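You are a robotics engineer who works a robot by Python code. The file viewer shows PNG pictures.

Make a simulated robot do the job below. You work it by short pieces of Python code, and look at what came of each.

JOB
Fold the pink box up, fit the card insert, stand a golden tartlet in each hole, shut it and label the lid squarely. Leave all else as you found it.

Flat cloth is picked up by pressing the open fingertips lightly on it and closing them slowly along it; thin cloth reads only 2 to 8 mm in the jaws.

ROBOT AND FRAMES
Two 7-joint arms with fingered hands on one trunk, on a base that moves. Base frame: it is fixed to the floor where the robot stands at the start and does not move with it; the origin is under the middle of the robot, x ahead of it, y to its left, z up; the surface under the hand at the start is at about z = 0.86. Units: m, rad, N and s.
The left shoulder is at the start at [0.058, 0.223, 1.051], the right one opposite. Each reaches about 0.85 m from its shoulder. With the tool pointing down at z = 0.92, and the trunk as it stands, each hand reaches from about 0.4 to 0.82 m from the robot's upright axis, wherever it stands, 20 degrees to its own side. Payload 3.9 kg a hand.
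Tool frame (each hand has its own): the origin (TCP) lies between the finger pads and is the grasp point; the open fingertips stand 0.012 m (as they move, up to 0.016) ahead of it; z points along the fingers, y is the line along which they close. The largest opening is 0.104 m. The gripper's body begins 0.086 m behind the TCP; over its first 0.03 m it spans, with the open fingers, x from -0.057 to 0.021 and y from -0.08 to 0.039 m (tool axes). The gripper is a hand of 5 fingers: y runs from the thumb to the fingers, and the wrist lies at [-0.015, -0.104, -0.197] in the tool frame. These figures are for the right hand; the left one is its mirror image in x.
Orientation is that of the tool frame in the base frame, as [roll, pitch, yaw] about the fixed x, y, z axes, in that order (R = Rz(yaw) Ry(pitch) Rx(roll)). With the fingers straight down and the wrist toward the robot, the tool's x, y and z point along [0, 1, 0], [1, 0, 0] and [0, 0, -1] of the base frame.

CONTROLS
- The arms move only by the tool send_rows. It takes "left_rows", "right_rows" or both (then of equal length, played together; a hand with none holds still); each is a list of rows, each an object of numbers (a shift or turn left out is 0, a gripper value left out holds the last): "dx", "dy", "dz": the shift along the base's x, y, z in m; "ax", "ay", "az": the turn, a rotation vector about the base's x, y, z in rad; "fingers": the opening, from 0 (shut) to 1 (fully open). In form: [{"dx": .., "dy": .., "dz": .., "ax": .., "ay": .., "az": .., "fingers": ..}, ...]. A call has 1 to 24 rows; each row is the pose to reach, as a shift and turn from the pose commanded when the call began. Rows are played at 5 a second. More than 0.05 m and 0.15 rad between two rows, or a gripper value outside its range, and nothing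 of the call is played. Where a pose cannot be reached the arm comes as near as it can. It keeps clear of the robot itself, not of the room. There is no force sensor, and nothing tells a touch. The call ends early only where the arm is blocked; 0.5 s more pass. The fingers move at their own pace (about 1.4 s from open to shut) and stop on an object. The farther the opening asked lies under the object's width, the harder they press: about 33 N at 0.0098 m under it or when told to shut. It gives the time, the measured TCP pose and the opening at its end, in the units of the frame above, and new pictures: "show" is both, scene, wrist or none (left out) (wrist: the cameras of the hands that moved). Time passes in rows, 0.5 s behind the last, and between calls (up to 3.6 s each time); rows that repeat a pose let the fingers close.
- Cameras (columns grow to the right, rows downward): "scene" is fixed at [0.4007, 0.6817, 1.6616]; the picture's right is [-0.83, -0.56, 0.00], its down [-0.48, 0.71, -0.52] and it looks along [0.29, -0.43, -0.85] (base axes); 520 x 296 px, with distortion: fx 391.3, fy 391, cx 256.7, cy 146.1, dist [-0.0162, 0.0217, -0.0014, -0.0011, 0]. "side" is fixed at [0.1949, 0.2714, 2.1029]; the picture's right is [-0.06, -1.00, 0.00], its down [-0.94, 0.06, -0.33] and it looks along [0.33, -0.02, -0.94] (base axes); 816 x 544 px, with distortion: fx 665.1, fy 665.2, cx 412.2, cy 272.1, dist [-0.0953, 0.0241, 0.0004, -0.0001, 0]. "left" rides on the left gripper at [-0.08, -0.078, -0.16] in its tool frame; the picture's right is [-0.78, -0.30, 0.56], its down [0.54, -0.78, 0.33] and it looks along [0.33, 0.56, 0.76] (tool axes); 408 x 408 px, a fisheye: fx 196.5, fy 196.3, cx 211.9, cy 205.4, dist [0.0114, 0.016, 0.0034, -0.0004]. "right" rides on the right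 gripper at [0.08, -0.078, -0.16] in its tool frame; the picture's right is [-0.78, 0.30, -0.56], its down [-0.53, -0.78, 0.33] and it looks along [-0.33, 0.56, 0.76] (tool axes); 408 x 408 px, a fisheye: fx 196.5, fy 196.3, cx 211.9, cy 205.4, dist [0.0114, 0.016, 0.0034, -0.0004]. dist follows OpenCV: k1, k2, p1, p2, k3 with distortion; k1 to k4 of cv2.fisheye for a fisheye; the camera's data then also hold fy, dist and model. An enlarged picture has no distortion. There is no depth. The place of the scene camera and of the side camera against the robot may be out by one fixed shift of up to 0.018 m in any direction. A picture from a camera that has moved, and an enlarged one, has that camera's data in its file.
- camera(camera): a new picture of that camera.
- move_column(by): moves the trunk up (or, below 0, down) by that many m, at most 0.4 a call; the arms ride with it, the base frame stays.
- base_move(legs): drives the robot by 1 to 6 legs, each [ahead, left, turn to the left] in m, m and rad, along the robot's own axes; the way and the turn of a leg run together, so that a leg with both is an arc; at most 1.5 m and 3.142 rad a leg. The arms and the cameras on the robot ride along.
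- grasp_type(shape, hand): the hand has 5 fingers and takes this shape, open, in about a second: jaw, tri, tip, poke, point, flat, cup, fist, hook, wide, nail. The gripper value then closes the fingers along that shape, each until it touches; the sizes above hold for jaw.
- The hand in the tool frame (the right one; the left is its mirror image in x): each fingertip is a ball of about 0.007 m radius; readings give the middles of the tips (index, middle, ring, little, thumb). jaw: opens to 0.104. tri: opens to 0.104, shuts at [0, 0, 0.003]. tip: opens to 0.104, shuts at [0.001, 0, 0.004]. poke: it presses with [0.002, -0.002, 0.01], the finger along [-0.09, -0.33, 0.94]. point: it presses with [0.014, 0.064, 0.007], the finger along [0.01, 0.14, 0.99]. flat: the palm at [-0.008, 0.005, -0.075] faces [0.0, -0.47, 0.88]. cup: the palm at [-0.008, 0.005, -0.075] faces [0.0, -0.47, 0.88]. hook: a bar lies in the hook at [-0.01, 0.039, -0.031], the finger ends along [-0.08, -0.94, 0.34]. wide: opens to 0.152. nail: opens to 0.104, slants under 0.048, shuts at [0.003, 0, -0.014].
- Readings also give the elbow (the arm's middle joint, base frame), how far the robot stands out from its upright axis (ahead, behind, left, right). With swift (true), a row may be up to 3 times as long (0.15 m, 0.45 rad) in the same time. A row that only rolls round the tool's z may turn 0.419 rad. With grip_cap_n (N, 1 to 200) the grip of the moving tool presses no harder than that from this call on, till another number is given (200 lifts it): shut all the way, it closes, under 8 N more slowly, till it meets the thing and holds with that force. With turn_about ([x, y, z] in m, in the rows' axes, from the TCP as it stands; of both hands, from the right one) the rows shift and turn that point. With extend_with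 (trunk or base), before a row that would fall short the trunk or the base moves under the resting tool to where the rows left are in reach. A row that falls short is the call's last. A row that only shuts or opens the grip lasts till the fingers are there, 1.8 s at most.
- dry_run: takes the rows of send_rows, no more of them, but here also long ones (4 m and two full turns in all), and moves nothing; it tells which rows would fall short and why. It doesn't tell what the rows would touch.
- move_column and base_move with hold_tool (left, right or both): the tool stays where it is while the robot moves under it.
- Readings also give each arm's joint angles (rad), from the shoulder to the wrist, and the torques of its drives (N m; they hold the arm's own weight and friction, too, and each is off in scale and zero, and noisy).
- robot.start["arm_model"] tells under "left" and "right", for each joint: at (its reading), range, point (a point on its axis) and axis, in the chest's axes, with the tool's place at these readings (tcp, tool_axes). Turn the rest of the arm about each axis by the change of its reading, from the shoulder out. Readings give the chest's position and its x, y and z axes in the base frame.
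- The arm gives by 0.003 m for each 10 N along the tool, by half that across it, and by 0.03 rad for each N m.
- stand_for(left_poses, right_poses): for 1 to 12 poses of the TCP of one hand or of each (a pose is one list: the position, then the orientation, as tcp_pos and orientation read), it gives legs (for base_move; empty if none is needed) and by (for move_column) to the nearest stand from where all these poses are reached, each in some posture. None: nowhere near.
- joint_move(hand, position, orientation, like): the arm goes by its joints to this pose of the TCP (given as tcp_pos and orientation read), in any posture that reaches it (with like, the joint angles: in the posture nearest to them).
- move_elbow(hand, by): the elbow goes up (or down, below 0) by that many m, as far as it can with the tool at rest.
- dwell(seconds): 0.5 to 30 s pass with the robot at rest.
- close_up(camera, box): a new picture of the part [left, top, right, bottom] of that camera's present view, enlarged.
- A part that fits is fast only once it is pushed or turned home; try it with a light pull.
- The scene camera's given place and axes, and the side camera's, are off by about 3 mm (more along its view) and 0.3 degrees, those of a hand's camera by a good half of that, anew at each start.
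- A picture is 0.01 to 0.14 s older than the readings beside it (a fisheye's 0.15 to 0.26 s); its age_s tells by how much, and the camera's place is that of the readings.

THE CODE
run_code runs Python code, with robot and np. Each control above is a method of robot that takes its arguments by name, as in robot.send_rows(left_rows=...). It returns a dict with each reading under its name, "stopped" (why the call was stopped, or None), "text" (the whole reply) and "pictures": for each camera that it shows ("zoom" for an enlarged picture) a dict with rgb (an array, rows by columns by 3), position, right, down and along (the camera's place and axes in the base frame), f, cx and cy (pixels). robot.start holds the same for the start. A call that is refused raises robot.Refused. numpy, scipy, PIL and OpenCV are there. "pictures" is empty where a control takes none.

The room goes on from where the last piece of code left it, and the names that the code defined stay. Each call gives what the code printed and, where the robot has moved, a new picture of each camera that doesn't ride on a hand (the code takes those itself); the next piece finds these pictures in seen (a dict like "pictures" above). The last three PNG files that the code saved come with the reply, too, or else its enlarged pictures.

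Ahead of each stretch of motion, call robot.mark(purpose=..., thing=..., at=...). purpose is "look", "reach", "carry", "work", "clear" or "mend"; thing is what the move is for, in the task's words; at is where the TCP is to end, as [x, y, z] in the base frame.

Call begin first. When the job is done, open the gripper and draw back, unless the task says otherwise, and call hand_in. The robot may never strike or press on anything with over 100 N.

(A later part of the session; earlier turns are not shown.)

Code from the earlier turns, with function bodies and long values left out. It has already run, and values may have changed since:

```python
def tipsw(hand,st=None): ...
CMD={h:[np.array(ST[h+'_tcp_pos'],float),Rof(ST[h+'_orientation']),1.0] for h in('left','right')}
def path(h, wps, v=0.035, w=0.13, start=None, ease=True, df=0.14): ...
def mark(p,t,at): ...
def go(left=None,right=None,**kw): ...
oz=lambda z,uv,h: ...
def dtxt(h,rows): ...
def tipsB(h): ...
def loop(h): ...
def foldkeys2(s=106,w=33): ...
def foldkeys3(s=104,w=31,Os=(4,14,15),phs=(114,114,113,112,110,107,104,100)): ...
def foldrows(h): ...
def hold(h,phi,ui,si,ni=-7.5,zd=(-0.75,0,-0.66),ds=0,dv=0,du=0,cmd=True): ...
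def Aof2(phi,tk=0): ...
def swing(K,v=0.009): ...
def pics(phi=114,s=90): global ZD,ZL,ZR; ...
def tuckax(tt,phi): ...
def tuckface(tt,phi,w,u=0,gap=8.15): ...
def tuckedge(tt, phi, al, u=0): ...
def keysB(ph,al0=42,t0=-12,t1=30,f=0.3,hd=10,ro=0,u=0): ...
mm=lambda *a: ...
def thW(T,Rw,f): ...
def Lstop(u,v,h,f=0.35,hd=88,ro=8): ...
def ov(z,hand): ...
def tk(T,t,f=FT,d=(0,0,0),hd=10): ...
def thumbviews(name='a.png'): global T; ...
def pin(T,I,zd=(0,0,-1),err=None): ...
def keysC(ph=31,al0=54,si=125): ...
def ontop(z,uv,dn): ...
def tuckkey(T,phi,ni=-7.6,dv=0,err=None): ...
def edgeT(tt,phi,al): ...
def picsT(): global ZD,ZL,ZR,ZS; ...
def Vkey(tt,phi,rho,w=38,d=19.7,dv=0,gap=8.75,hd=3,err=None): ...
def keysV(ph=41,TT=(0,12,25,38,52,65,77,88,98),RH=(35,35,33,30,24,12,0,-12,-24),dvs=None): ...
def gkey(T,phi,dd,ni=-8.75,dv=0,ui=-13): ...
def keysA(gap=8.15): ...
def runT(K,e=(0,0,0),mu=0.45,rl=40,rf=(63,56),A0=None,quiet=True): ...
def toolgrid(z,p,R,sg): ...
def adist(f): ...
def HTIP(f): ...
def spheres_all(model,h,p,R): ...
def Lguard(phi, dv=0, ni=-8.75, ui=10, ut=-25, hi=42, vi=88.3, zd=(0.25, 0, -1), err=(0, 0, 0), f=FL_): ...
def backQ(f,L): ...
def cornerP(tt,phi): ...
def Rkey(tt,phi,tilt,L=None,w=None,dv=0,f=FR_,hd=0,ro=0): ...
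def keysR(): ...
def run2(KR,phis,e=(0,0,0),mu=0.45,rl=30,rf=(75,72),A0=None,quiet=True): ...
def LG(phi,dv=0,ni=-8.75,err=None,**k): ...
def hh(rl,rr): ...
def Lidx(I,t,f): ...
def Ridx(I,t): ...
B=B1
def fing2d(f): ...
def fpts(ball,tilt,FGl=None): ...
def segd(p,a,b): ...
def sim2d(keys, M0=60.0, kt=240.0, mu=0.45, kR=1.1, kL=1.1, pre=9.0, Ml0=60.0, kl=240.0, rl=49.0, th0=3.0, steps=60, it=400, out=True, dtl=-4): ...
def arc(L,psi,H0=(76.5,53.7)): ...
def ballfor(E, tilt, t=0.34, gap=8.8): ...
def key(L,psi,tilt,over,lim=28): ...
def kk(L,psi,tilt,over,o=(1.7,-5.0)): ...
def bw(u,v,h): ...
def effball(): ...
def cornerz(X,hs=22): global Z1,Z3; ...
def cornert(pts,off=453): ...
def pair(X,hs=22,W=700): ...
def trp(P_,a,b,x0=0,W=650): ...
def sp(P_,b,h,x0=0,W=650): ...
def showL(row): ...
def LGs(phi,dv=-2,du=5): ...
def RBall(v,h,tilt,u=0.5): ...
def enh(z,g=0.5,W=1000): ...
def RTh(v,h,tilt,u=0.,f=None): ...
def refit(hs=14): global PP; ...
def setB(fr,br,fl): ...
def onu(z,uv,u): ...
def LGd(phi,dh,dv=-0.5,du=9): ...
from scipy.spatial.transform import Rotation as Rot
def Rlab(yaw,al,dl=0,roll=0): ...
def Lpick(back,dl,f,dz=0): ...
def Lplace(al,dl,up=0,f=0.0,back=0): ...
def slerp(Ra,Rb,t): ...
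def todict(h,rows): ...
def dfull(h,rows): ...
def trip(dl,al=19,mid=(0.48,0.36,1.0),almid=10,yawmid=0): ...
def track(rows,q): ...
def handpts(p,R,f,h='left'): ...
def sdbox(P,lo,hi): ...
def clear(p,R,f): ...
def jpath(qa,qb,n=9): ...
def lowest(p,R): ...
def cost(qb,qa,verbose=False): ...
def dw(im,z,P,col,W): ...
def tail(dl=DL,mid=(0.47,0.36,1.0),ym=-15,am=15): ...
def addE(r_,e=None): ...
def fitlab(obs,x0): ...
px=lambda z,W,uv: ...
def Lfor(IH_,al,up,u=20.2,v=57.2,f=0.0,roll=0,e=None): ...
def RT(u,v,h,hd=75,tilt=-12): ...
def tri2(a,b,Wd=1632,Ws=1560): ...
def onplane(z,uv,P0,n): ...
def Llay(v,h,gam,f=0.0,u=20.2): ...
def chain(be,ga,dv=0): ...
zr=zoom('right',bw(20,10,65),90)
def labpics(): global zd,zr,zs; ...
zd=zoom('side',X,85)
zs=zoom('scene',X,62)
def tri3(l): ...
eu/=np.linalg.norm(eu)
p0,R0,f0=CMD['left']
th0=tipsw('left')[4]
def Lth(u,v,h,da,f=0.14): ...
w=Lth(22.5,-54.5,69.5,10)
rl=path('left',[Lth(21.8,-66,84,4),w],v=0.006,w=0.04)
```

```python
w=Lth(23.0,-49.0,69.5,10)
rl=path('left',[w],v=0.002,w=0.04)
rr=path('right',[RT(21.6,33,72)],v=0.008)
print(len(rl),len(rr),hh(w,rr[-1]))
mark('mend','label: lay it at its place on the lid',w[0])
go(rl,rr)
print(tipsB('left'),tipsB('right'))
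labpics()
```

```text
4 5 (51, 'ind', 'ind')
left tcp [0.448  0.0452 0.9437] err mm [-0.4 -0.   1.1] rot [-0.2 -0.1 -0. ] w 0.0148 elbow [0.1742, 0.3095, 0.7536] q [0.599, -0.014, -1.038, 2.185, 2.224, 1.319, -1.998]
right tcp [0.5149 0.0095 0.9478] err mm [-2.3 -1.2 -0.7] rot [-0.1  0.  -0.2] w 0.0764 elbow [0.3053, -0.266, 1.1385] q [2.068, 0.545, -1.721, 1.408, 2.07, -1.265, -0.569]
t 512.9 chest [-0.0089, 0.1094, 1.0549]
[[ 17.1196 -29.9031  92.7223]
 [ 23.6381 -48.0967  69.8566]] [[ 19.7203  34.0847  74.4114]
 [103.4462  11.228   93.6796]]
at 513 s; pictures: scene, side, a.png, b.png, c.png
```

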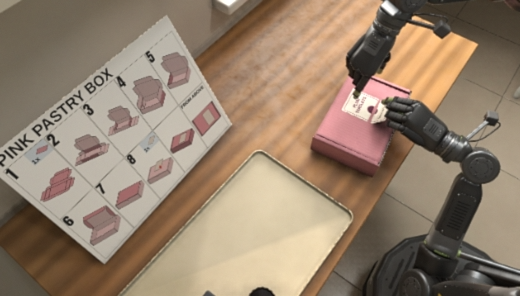

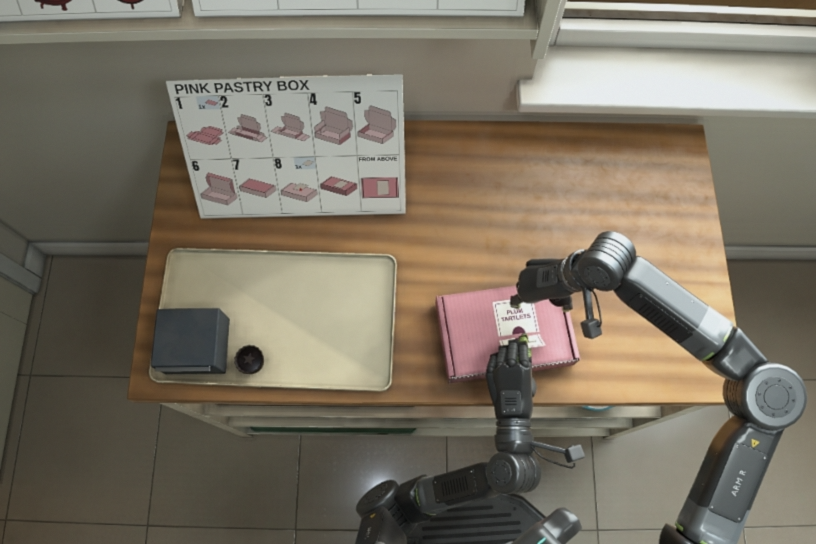

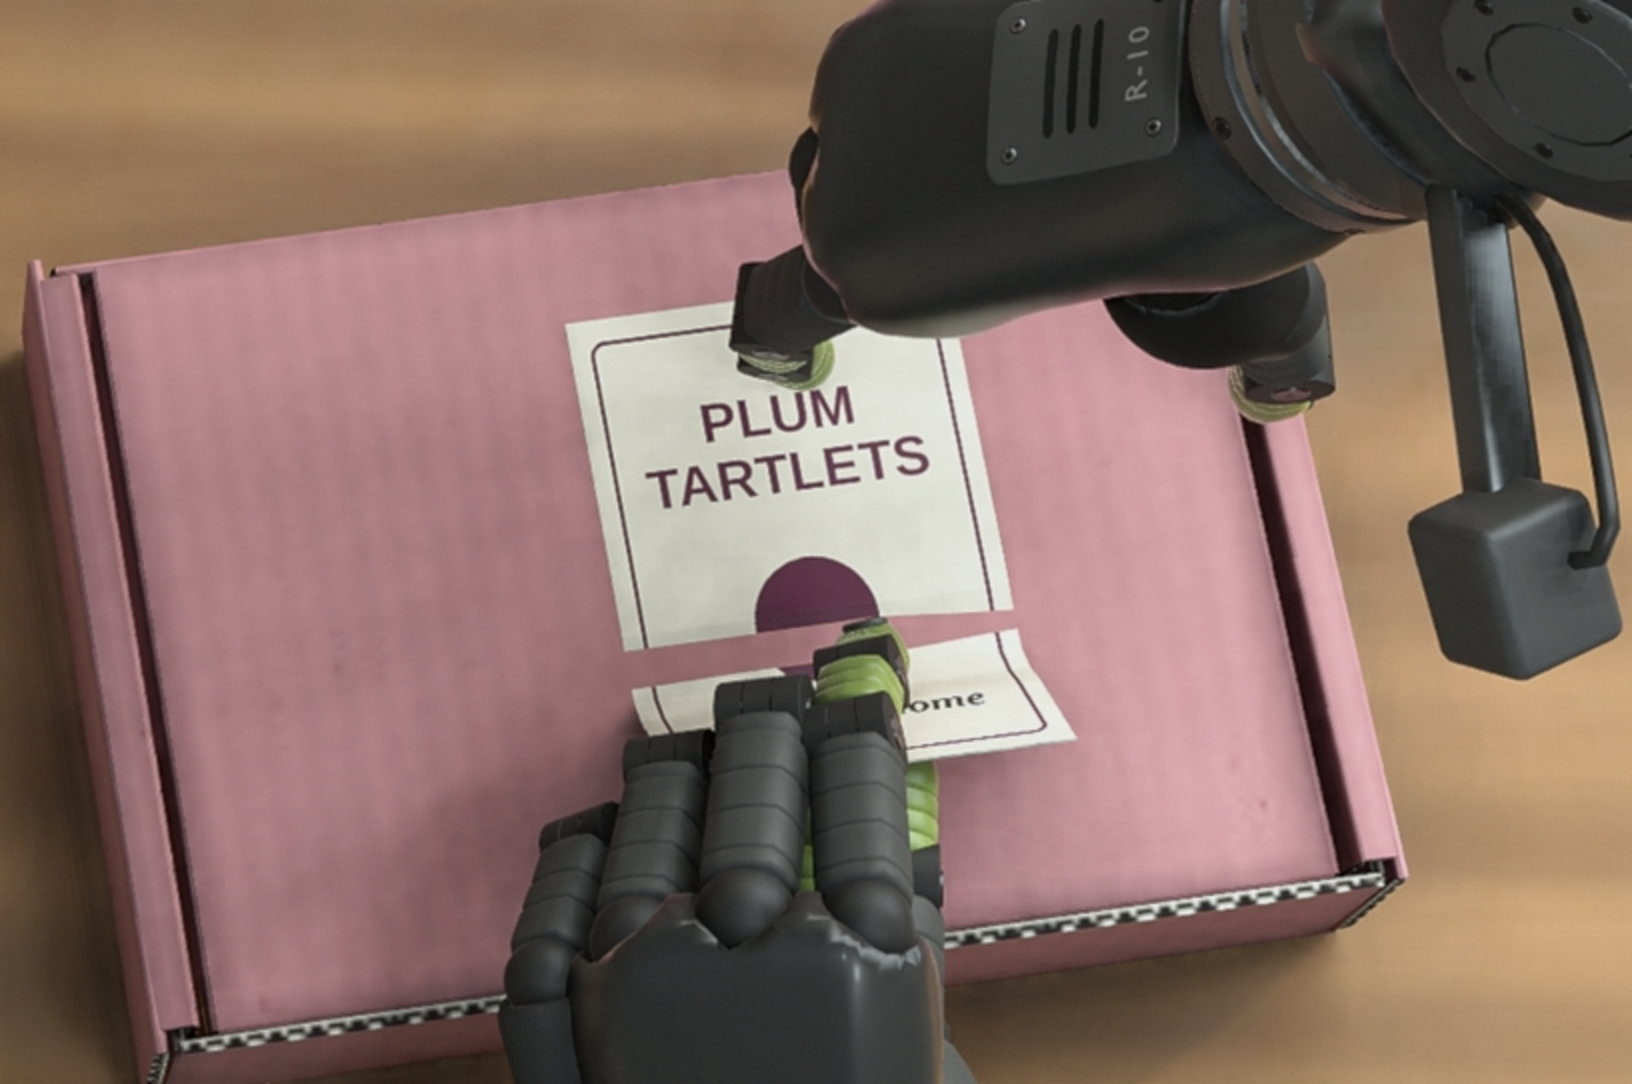

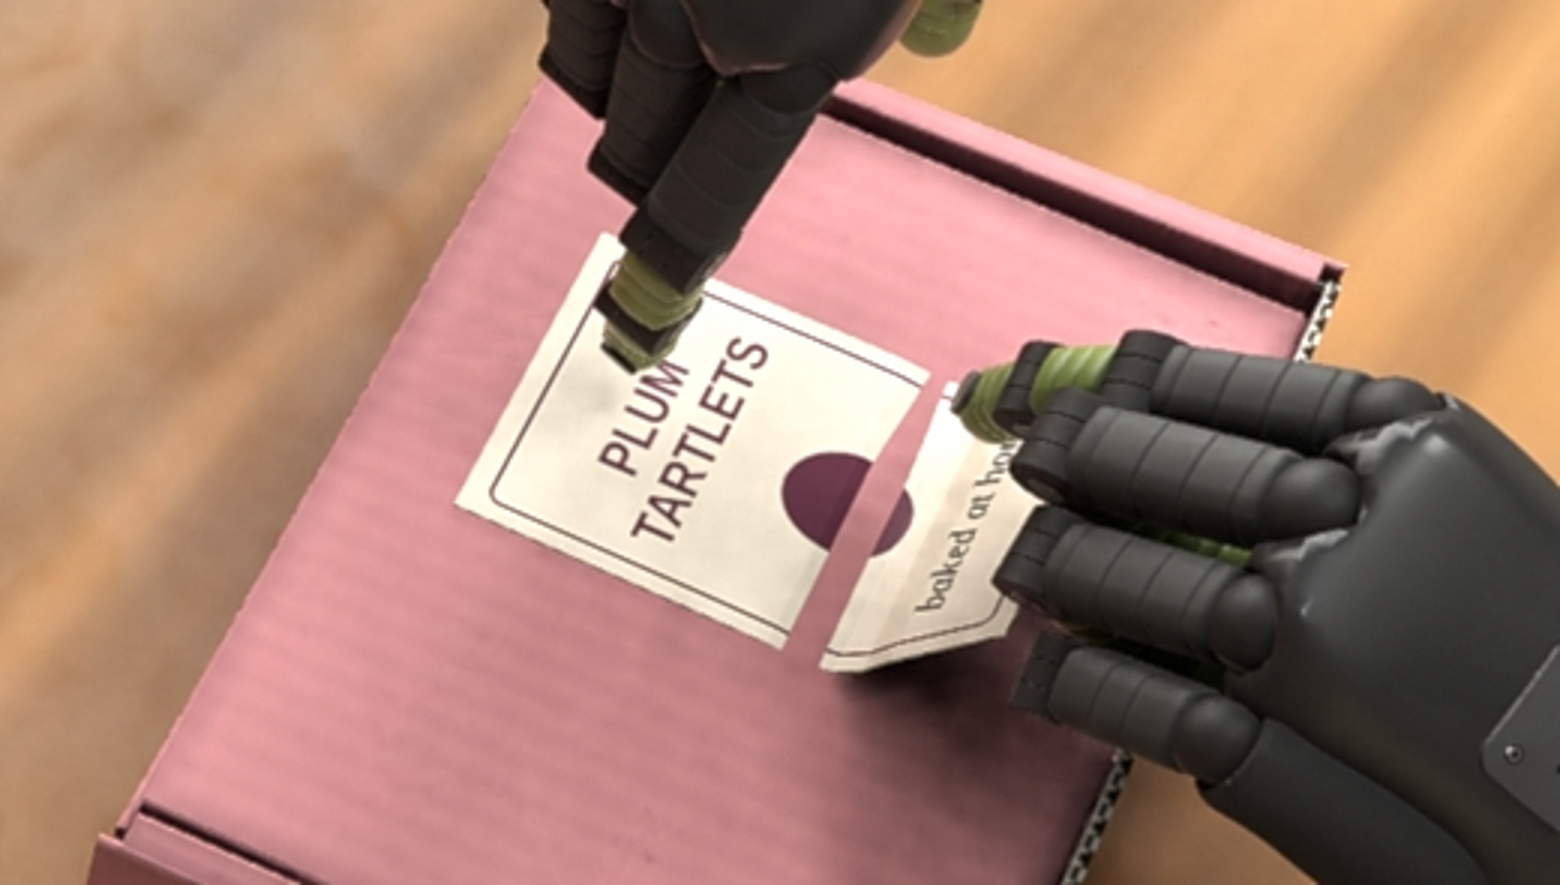

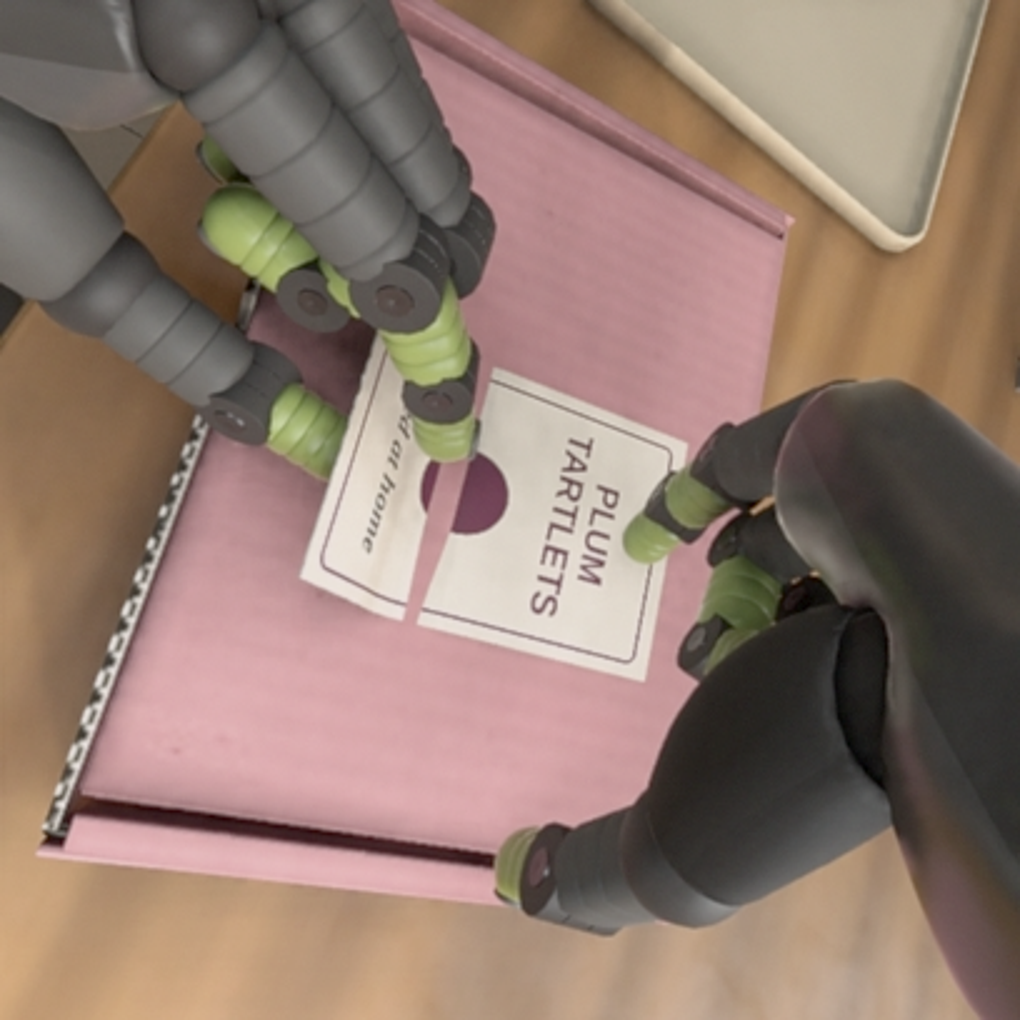

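```python
print('near R',tri3([(zd,1632,(1076,739)),(zr,1020,(300,577))]))
wl=Lth(22.7,-55.5,69.5,10)
rr=path('right',[RT(21.2,32,50)],v=0.007); rr+= [rr[-1]]*2
r2=path('right',[RT(21.2,28,69),RT(21.2,2,69),RT(21.2,-4,60),RT(21.2,-4,48,)],v=0.012,start=rr[-1])
rr=rr+r2+[r2[-1]]
rl=[CMD['left']]*3+path('left',[wl],v=0.003)
rl=rl+[rl[-1]]*(len(rr)-len(rl))
print(len(rr),min(hh(a,b) for a,b in zip(rl,rr)))
mark('work','label: press it onto the lid',rr[-1][0])
if min(hh(a,b)[0] for a,b in zip(rl,rr))>6:
    go(rl,rr)
    print(tipsB('left'),tipsB('right'))
    labpics()
```

```text
near R (array([ 56.4137, -49.2707,  82.8474]), array([0.6912, 0.6912]))
15 (17, 'ind', 'ind')
left tcp [0.4401 0.0457 0.9435] err mm [-1.8  0.8  0.9] rot [-0.2 -0.1 -0. ] w 0.0148 elbow [0.1686, 0.3158, 0.7499] q [0.592, -0.014, -1.045, 2.201, 2.217, 1.326, -2.007]
right tcp [0.4796 0.0088 0.9332] err mm [-0.7  0.9  8.7] rot [ 1.6 -0.6 -0.4] w 0.0732 elbow [0.287, -0.2944, 1.1373] q [2.093, 0.641, -1.756, 1.613, 2.053, -1.166, -0.48]
t 517.2 chest [-0.0116, 0.1086, 1.0528]
[[ 15.9369 -37.73    92.5223]
 [ 22.4555 -55.9237  69.6566]] [[ 19.086   -2.2134  61.6607]
 [101.1877 -24.2353  77.7057]]
at 517 s; pictures: scene, side, a.png, b.png, c.png
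```

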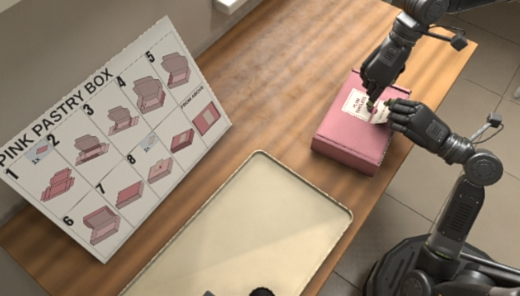

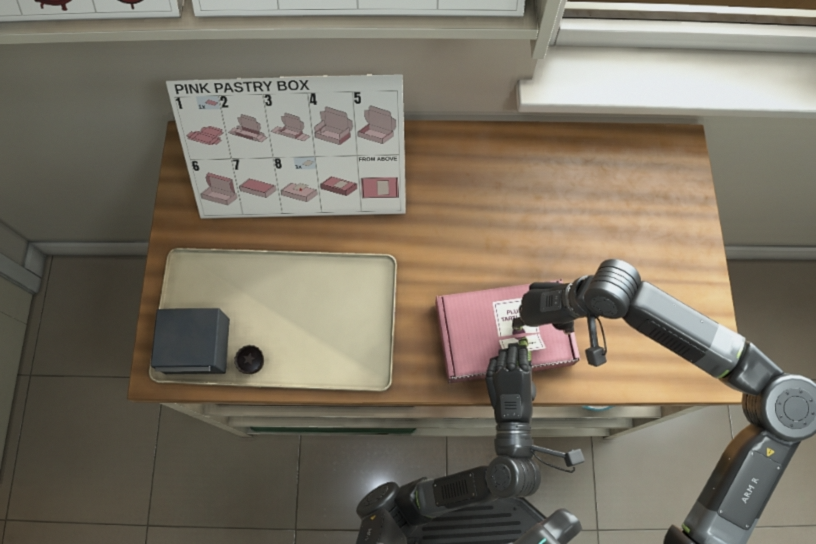

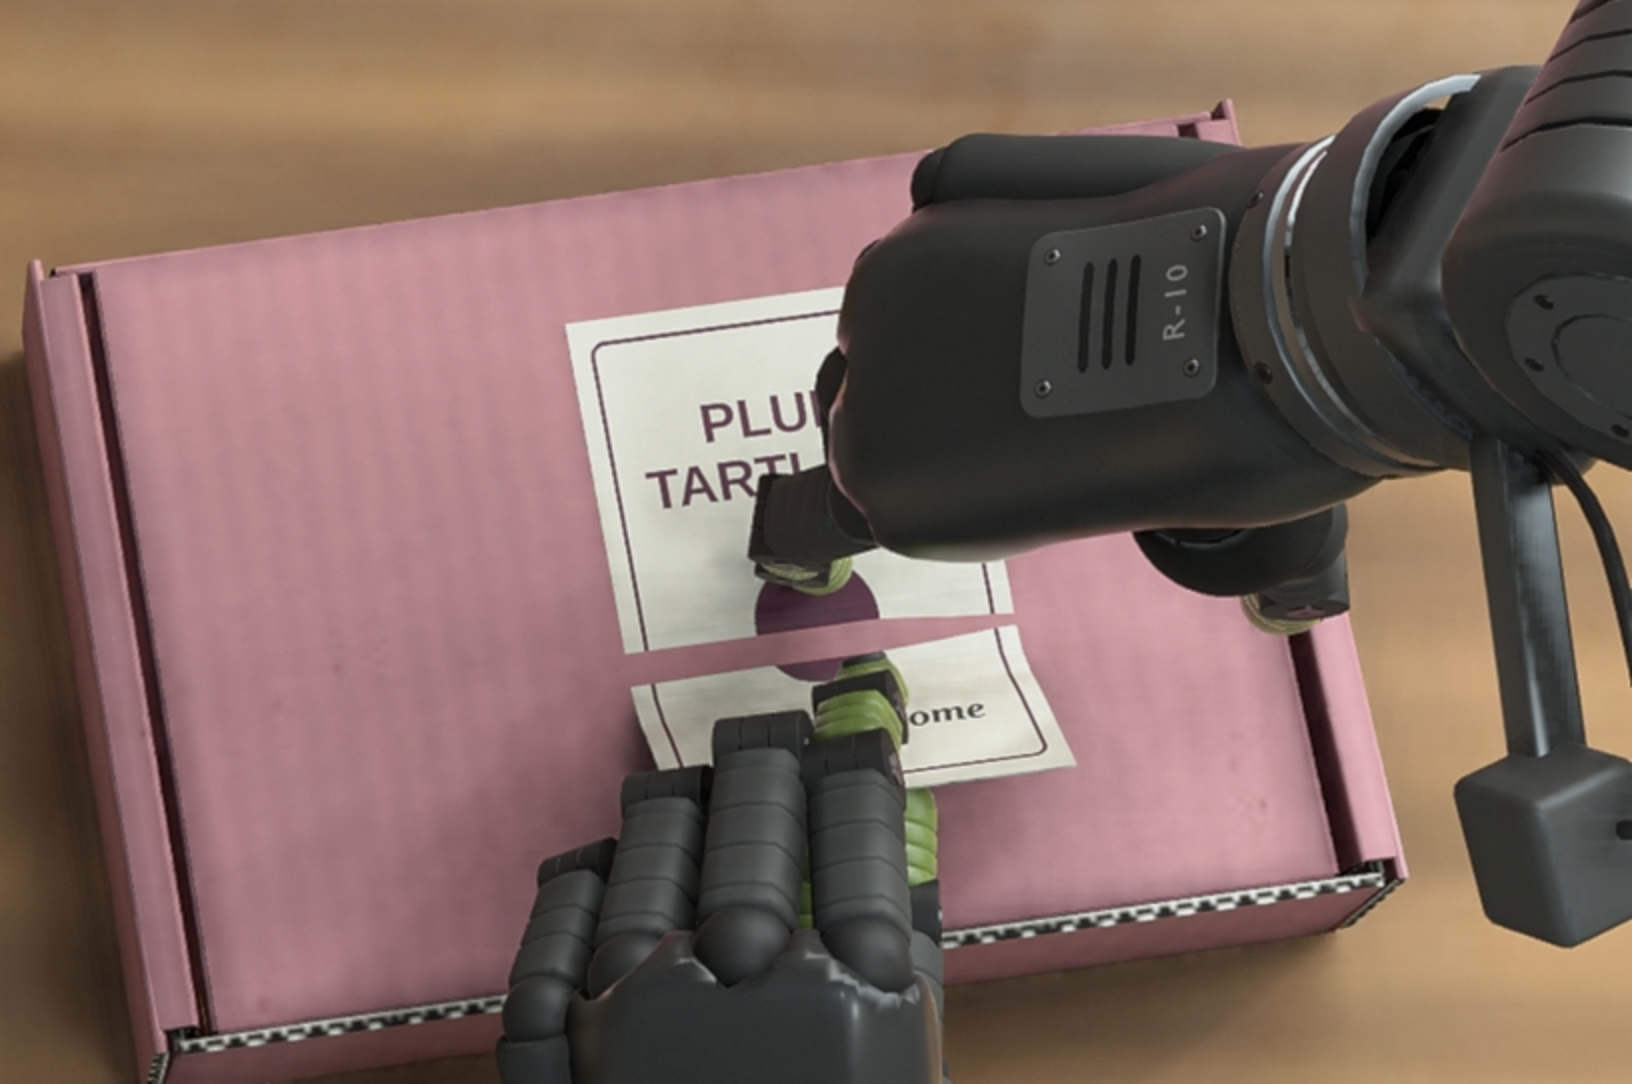

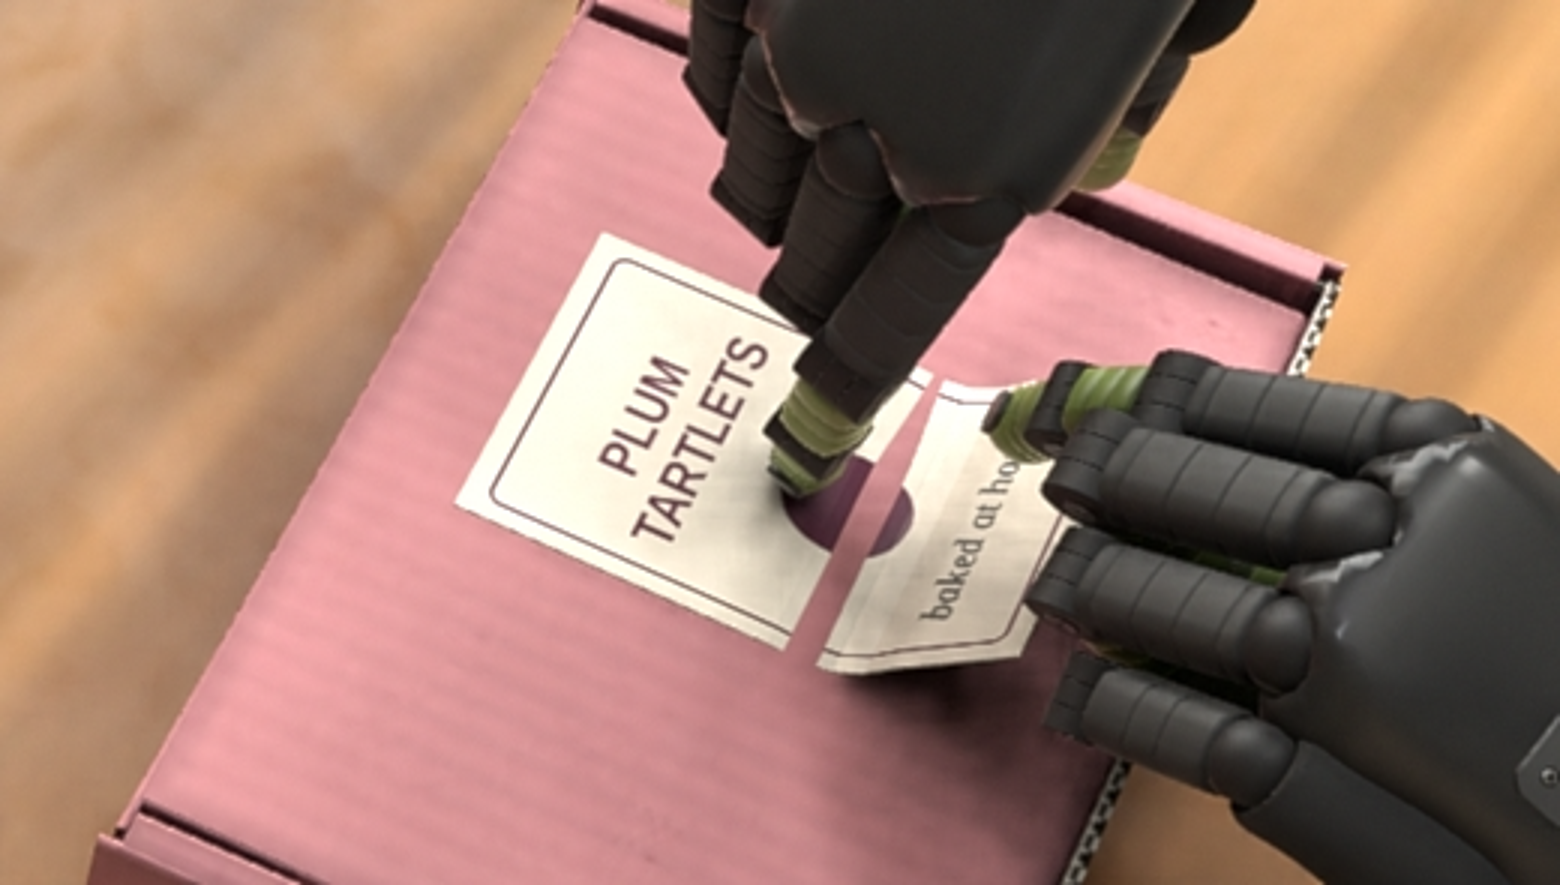

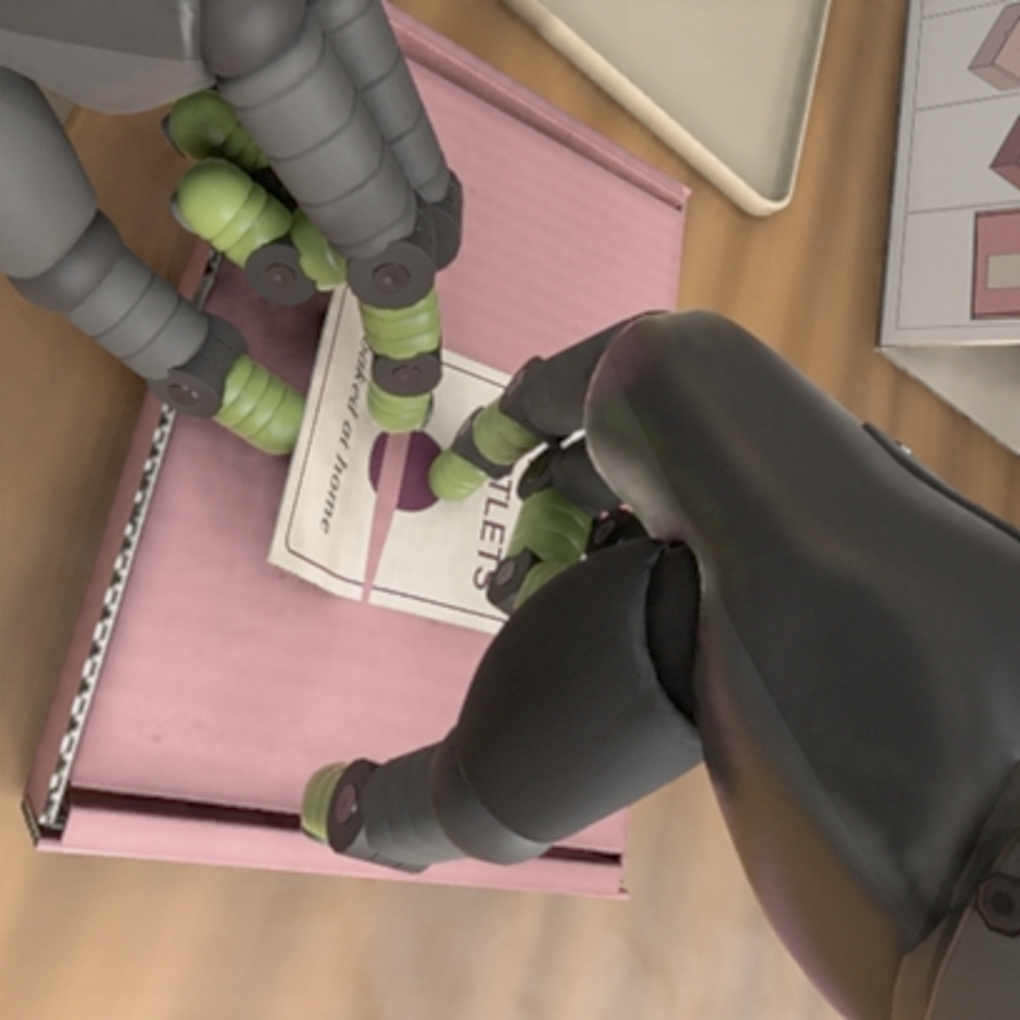

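```python
wl=Lth(22.7,-73,68,10)
rl=path('left',[wl],v=0.004)
print(len(rl),clear(*wl))
mark('clear','label: draw the thumb out from under it',wl[0])
go(rl)
print(tipsB('left'),tipsB('right'))
labpics()
```

```text
6 {'table': (56, 'thumb'), 'tray': (167, 'palm'), 'disp': (476, 'palm'), 'box': (3, 'thumb'), 'sheet': (343, 'index')}
left tcp [0.4224 0.0431 0.9425] err mm [-2.1 -0.3  1.4] rot [-0.2 -0.1 -0.1] w 0.0148 elbow [0.1615, 0.3081, 0.7469] q [0.562, -0.021, -1.086, 2.229, 2.171, 1.351, -2.014]
right tcp [0.4782 0.0089 0.9336] err mm [-2.1  1.   9.1] rot [ 1.5 -0.6 -0.4] w 0.0731 elbow [0.287, -0.2944, 1.1373] q [2.093, 0.641, -1.758, 1.614, 2.051, -1.166, -0.478]
t 518.8 chest [-0.0118, 0.1083, 1.0528]
[[ 17.0186 -55.5952  91.5362]
 [ 23.4891 -73.774   68.6451]] [[ 18.3688  -3.2422  61.929 ]
 [100.9521 -25.6228  78.239 ]]
at 519 s; pictures: scene, side, a.png, b.png, c.png
```

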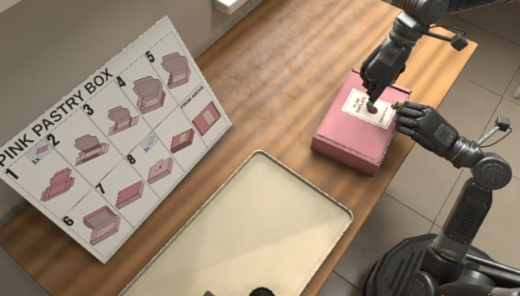

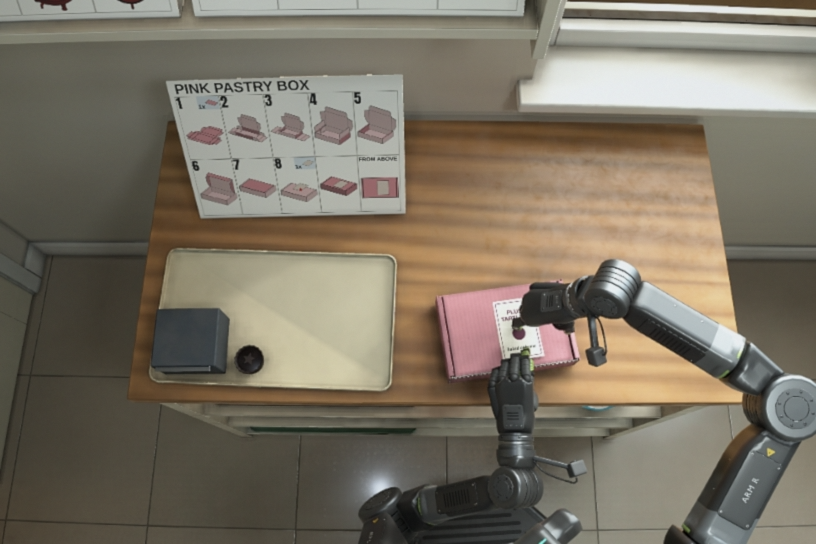

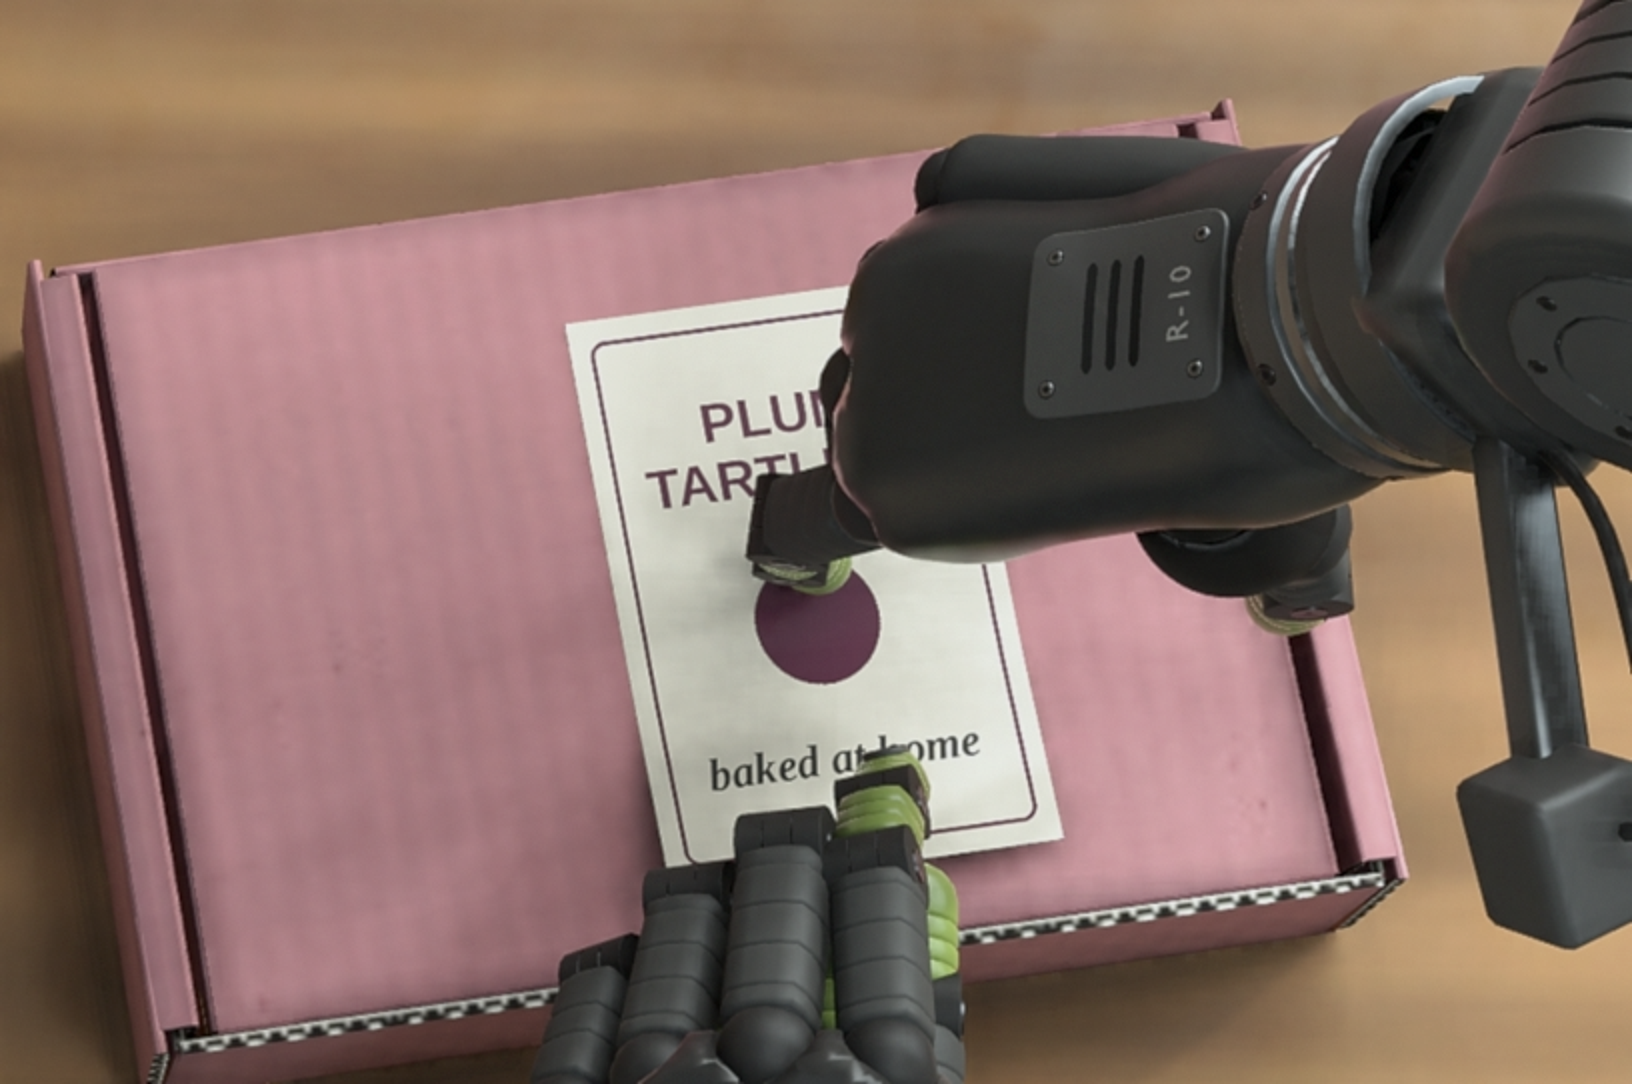

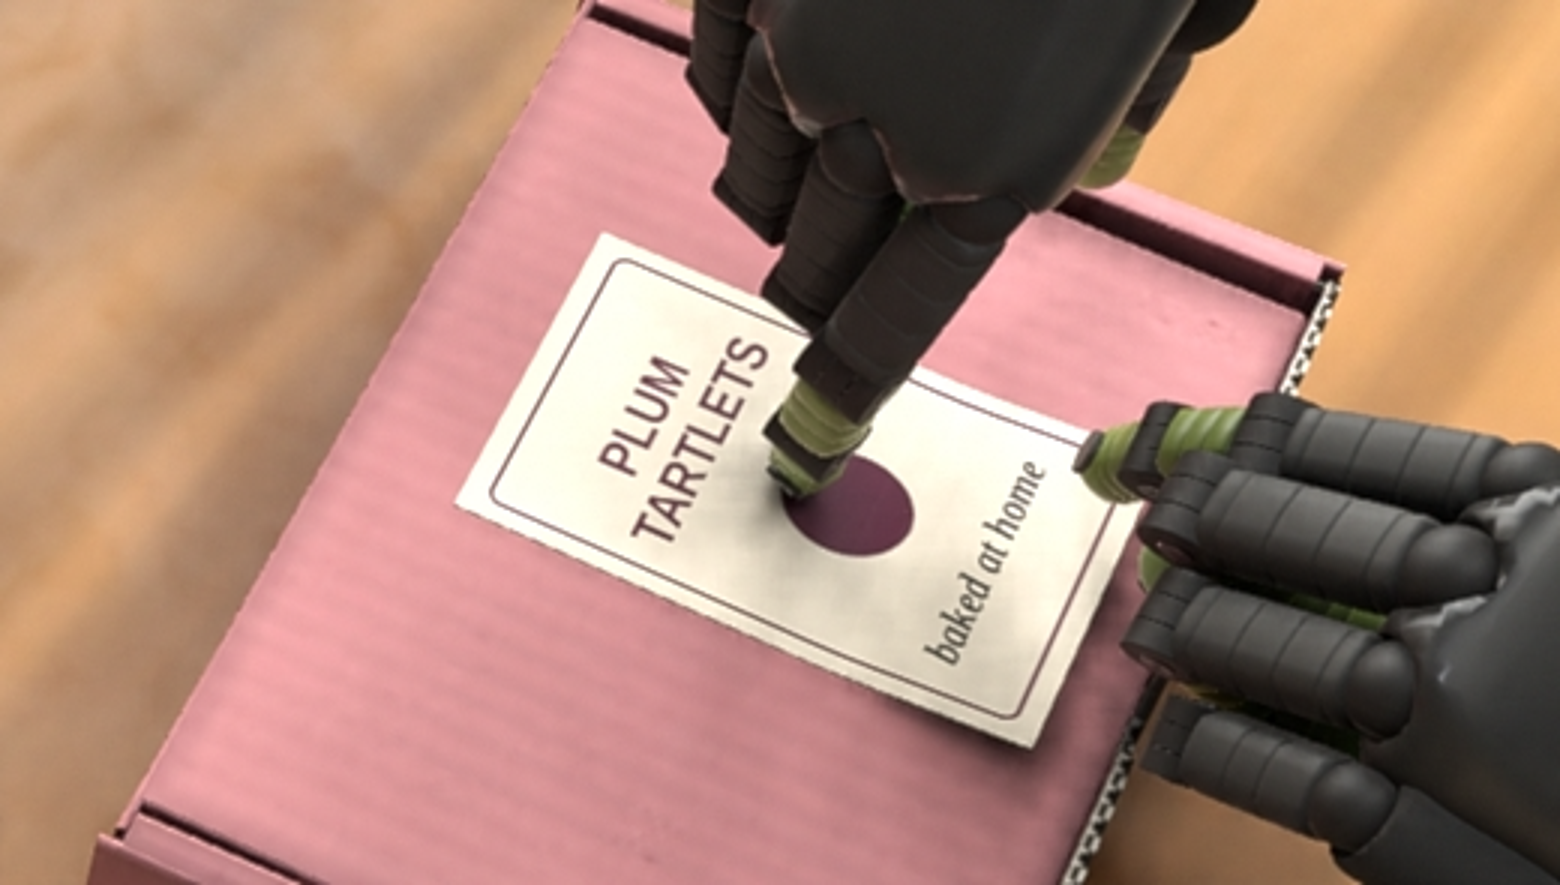

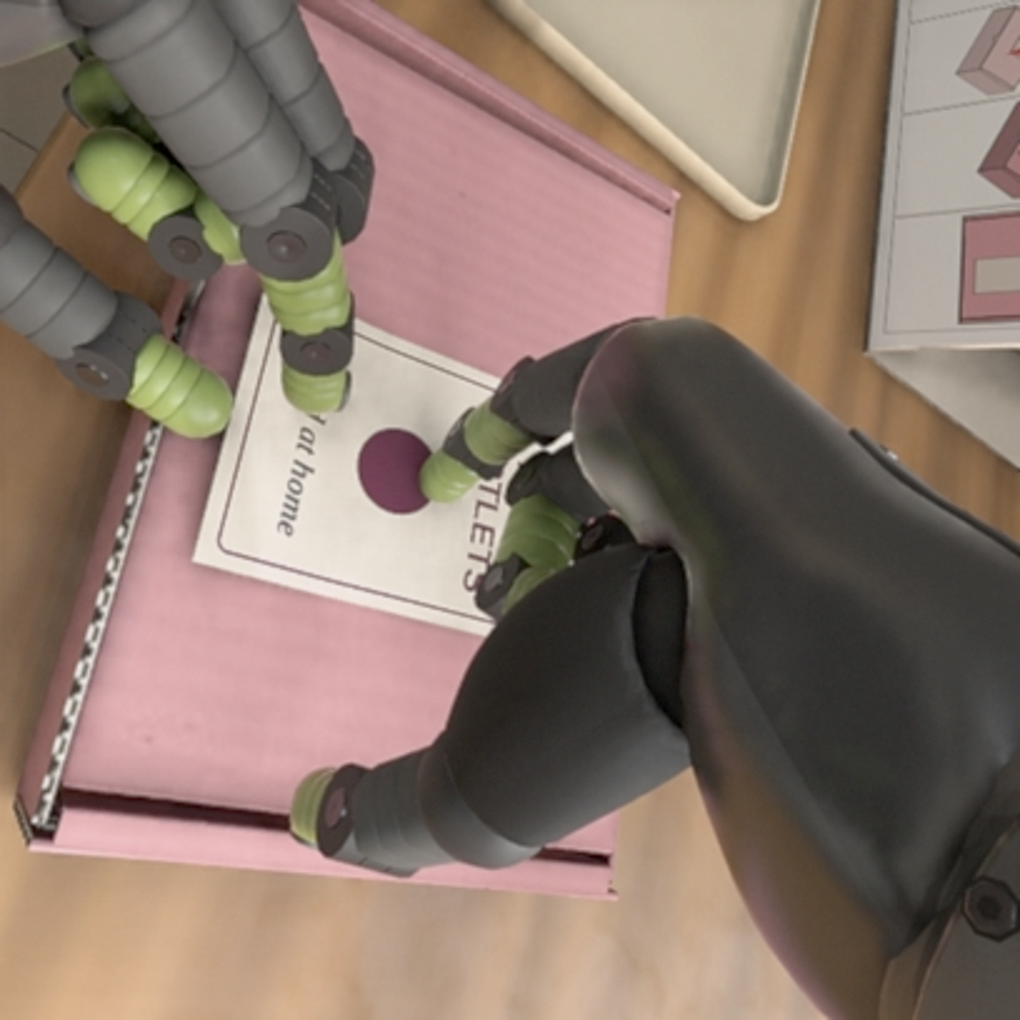

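```python
print('near L',tri2((668,869),(1032,748)),'near R',tri3([(zd,1632,(1063,838)),(zr,1020,(193,561))]))
p1,R1,f1=CMD['left']
for tgt in ([0.35,0.20,1.04],[0.36,0.24,1.05],[0.37,0.26,1.06]):
    Rz=Rot.from_euler('z',12,degrees=True).as_matrix()
    rl=path('left',[(p1+np.array([-0.022,0.008,0.022]),R1,0.16,0.012),(np.array(tgt),Rz@R1,1.0,0.028)],w=0.08)
    print(tgt,len(rl),dtxt('left',rl))
    print({k:min(clear(*r)[k] for r in rl[1:]) for k in ('table','tray','box')})
rr=[CMD['right']]*2+path('right',[RT(21.2,-8,70),RT(21.2,-40,72),RT(21.2,-47,62),RT(21.2,-47,48,)],v=0.011); rr+=[rr[-1]]*2
rr+=path('right',[RT(21.2,-47,76)],v=0.011,start=rr[-1])
print(len(rr),dtxt('right',rr))
print([hh(rl[min(i,len(rl)-1)],b)[0] for i,b in enumerate(rr)])
```

```text
near L (array([-20.1666, -60.5687,  57.2307]), np.float64(2.132218347991487)) near R (array([ 56.5677, -62.645 ,  55.8545]), array([0.4276, 0.4276]))
[0.35, 0.2, 1.04] 10 left hand would fall short: row 8, 9, 10 (row 8: joint 4 at its end (1 is at the shoulder); short by 0.035 m and 0.035 rad; the last pose is in reach with the trunk moved by 0.15 m; with extend_with t
{'table': (67, 'thumb'), 'tray': (143, 'thumb'), 'box': (17, 'thumb')}
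[0.36, 0.24, 1.05] 12 left hand would fall short: row 8, 9, 10, 11, 12 (row 8: joint 4 at its end (1 is at the shoulder); short by 0.01 m and 0.0 rad; the last pose is in reach with the trunk moved by 0.2 m; with extend_wi
{'table': (67, 'thumb'), 'tray': (129, 'thumb'), 'box': (16, 'thumb')}
[0.37, 0.26, 1.06] 12 left hand would fall short: row 8, 9, 10, 11, 12 (row 8: joint 4 at its end (1 is at the shoulder); short by 0.02 m and 0.017 rad; the last pose is in reach with the trunk moved by 0.2 m; with extend_
{'table': (68, 'thumb'), 'tray': (129, 'thumb'), 'box': (17, 'thumb')}
17 every row is in reach
[38, 44, 51, 54, 55, 57, 67, 91, 115, 145, 179, 197, 197, 197, 196, 195, 194]
at 519 s; pictures: scene, side
```

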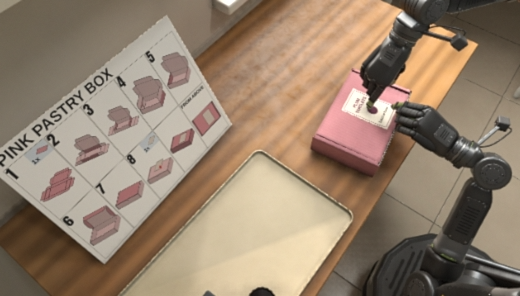

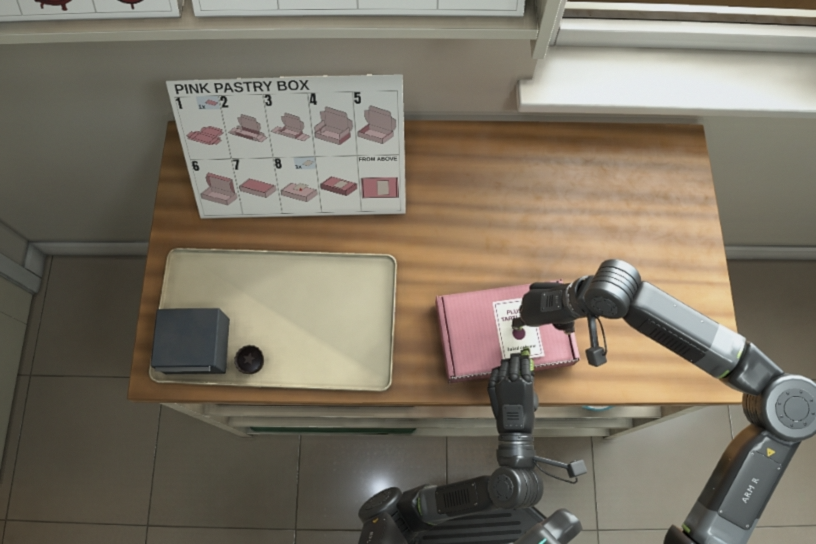

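```python
opts={}
for tgt,yw in (([0.42,0.24,1.05],0),([0.44,0.26,1.06],0),([0.42,0.26,1.05],-12),([0.45,0.26,1.07],5)):
    Rz=Rot.from_euler('z',yw,degrees=True).as_matrix()
    rl=path('left',[(p1+np.array([-0.014,0.012,0.022]),R1,0.16,0.012),(np.array(tgt),Rz@R1,1.0,0.028)],w=0.08)
    print(tgt,yw,len(rl),dtxt('left',rl))
    print({k:min(clear(*r)[k] for r in rl[1:]) for k in ('table','tray','box')},min(hh(rl[min(i,len(rl)-1)],b)[0] for i,b in enumerate(rr)))
    opts[(tuple(tgt),yw)]=rl
```

```text
[0.42, 0.24, 1.05] 0 11 left hand would fall short: row 8, 9, 10, 11 (row 8: joint 4 at its end (1 is at the shoulder); short by 0.032 m and 0.0 rad; the last pose is in reach with the trunk moved by 0.15 m; with extend_with
{'table': (69, 'thumb'), 'tray': (114, 'thumb'), 'box': (18, 'thumb')} 37
[0.44, 0.26, 1.06] 0 12 left hand would fall short: row 8, 9, 10, 11, 12 (row 8: joint 4 at its end (1 is at the shoulder); short by 0.02 m and 0.0 rad; the last pose is in reach with the trunk moved by 0.1 m; with extend_wi
{'table': (69, 'thumb'), 'tray': (118, 'thumb'), 'box': (18, 'thumb')} 38
[0.42, 0.26, 1.05] -12 12 left hand would fall short: row 7, 8, 9, 10, 11, 12 (row 7: joint 4 at its end (1 is at the shoulder); short by 0.01 m and 0.017 rad; the last pose is in reach with the trunk moved by 0.1 m; with exte
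{'table': (69, 'thumb'), 'tray': (108, 'thumb'), 'box': (17, 'thumb')} 37
[0.45, 0.26, 1.07] 5 12 left hand would fall short: row 8, 9, 10, 11, 12 (row 8: joint 4 at its end (1 is at the shoulder); short by 0.008 m and 0.0 rad; the last pose is in reach with the trunk moved by 0.1 m; with extend_w
{'table': (69, 'thumb'), 'tray': (128, 'thumb'), 'box': (18, 'thumb')} 38
at 519 s; pictures: scene, side
```

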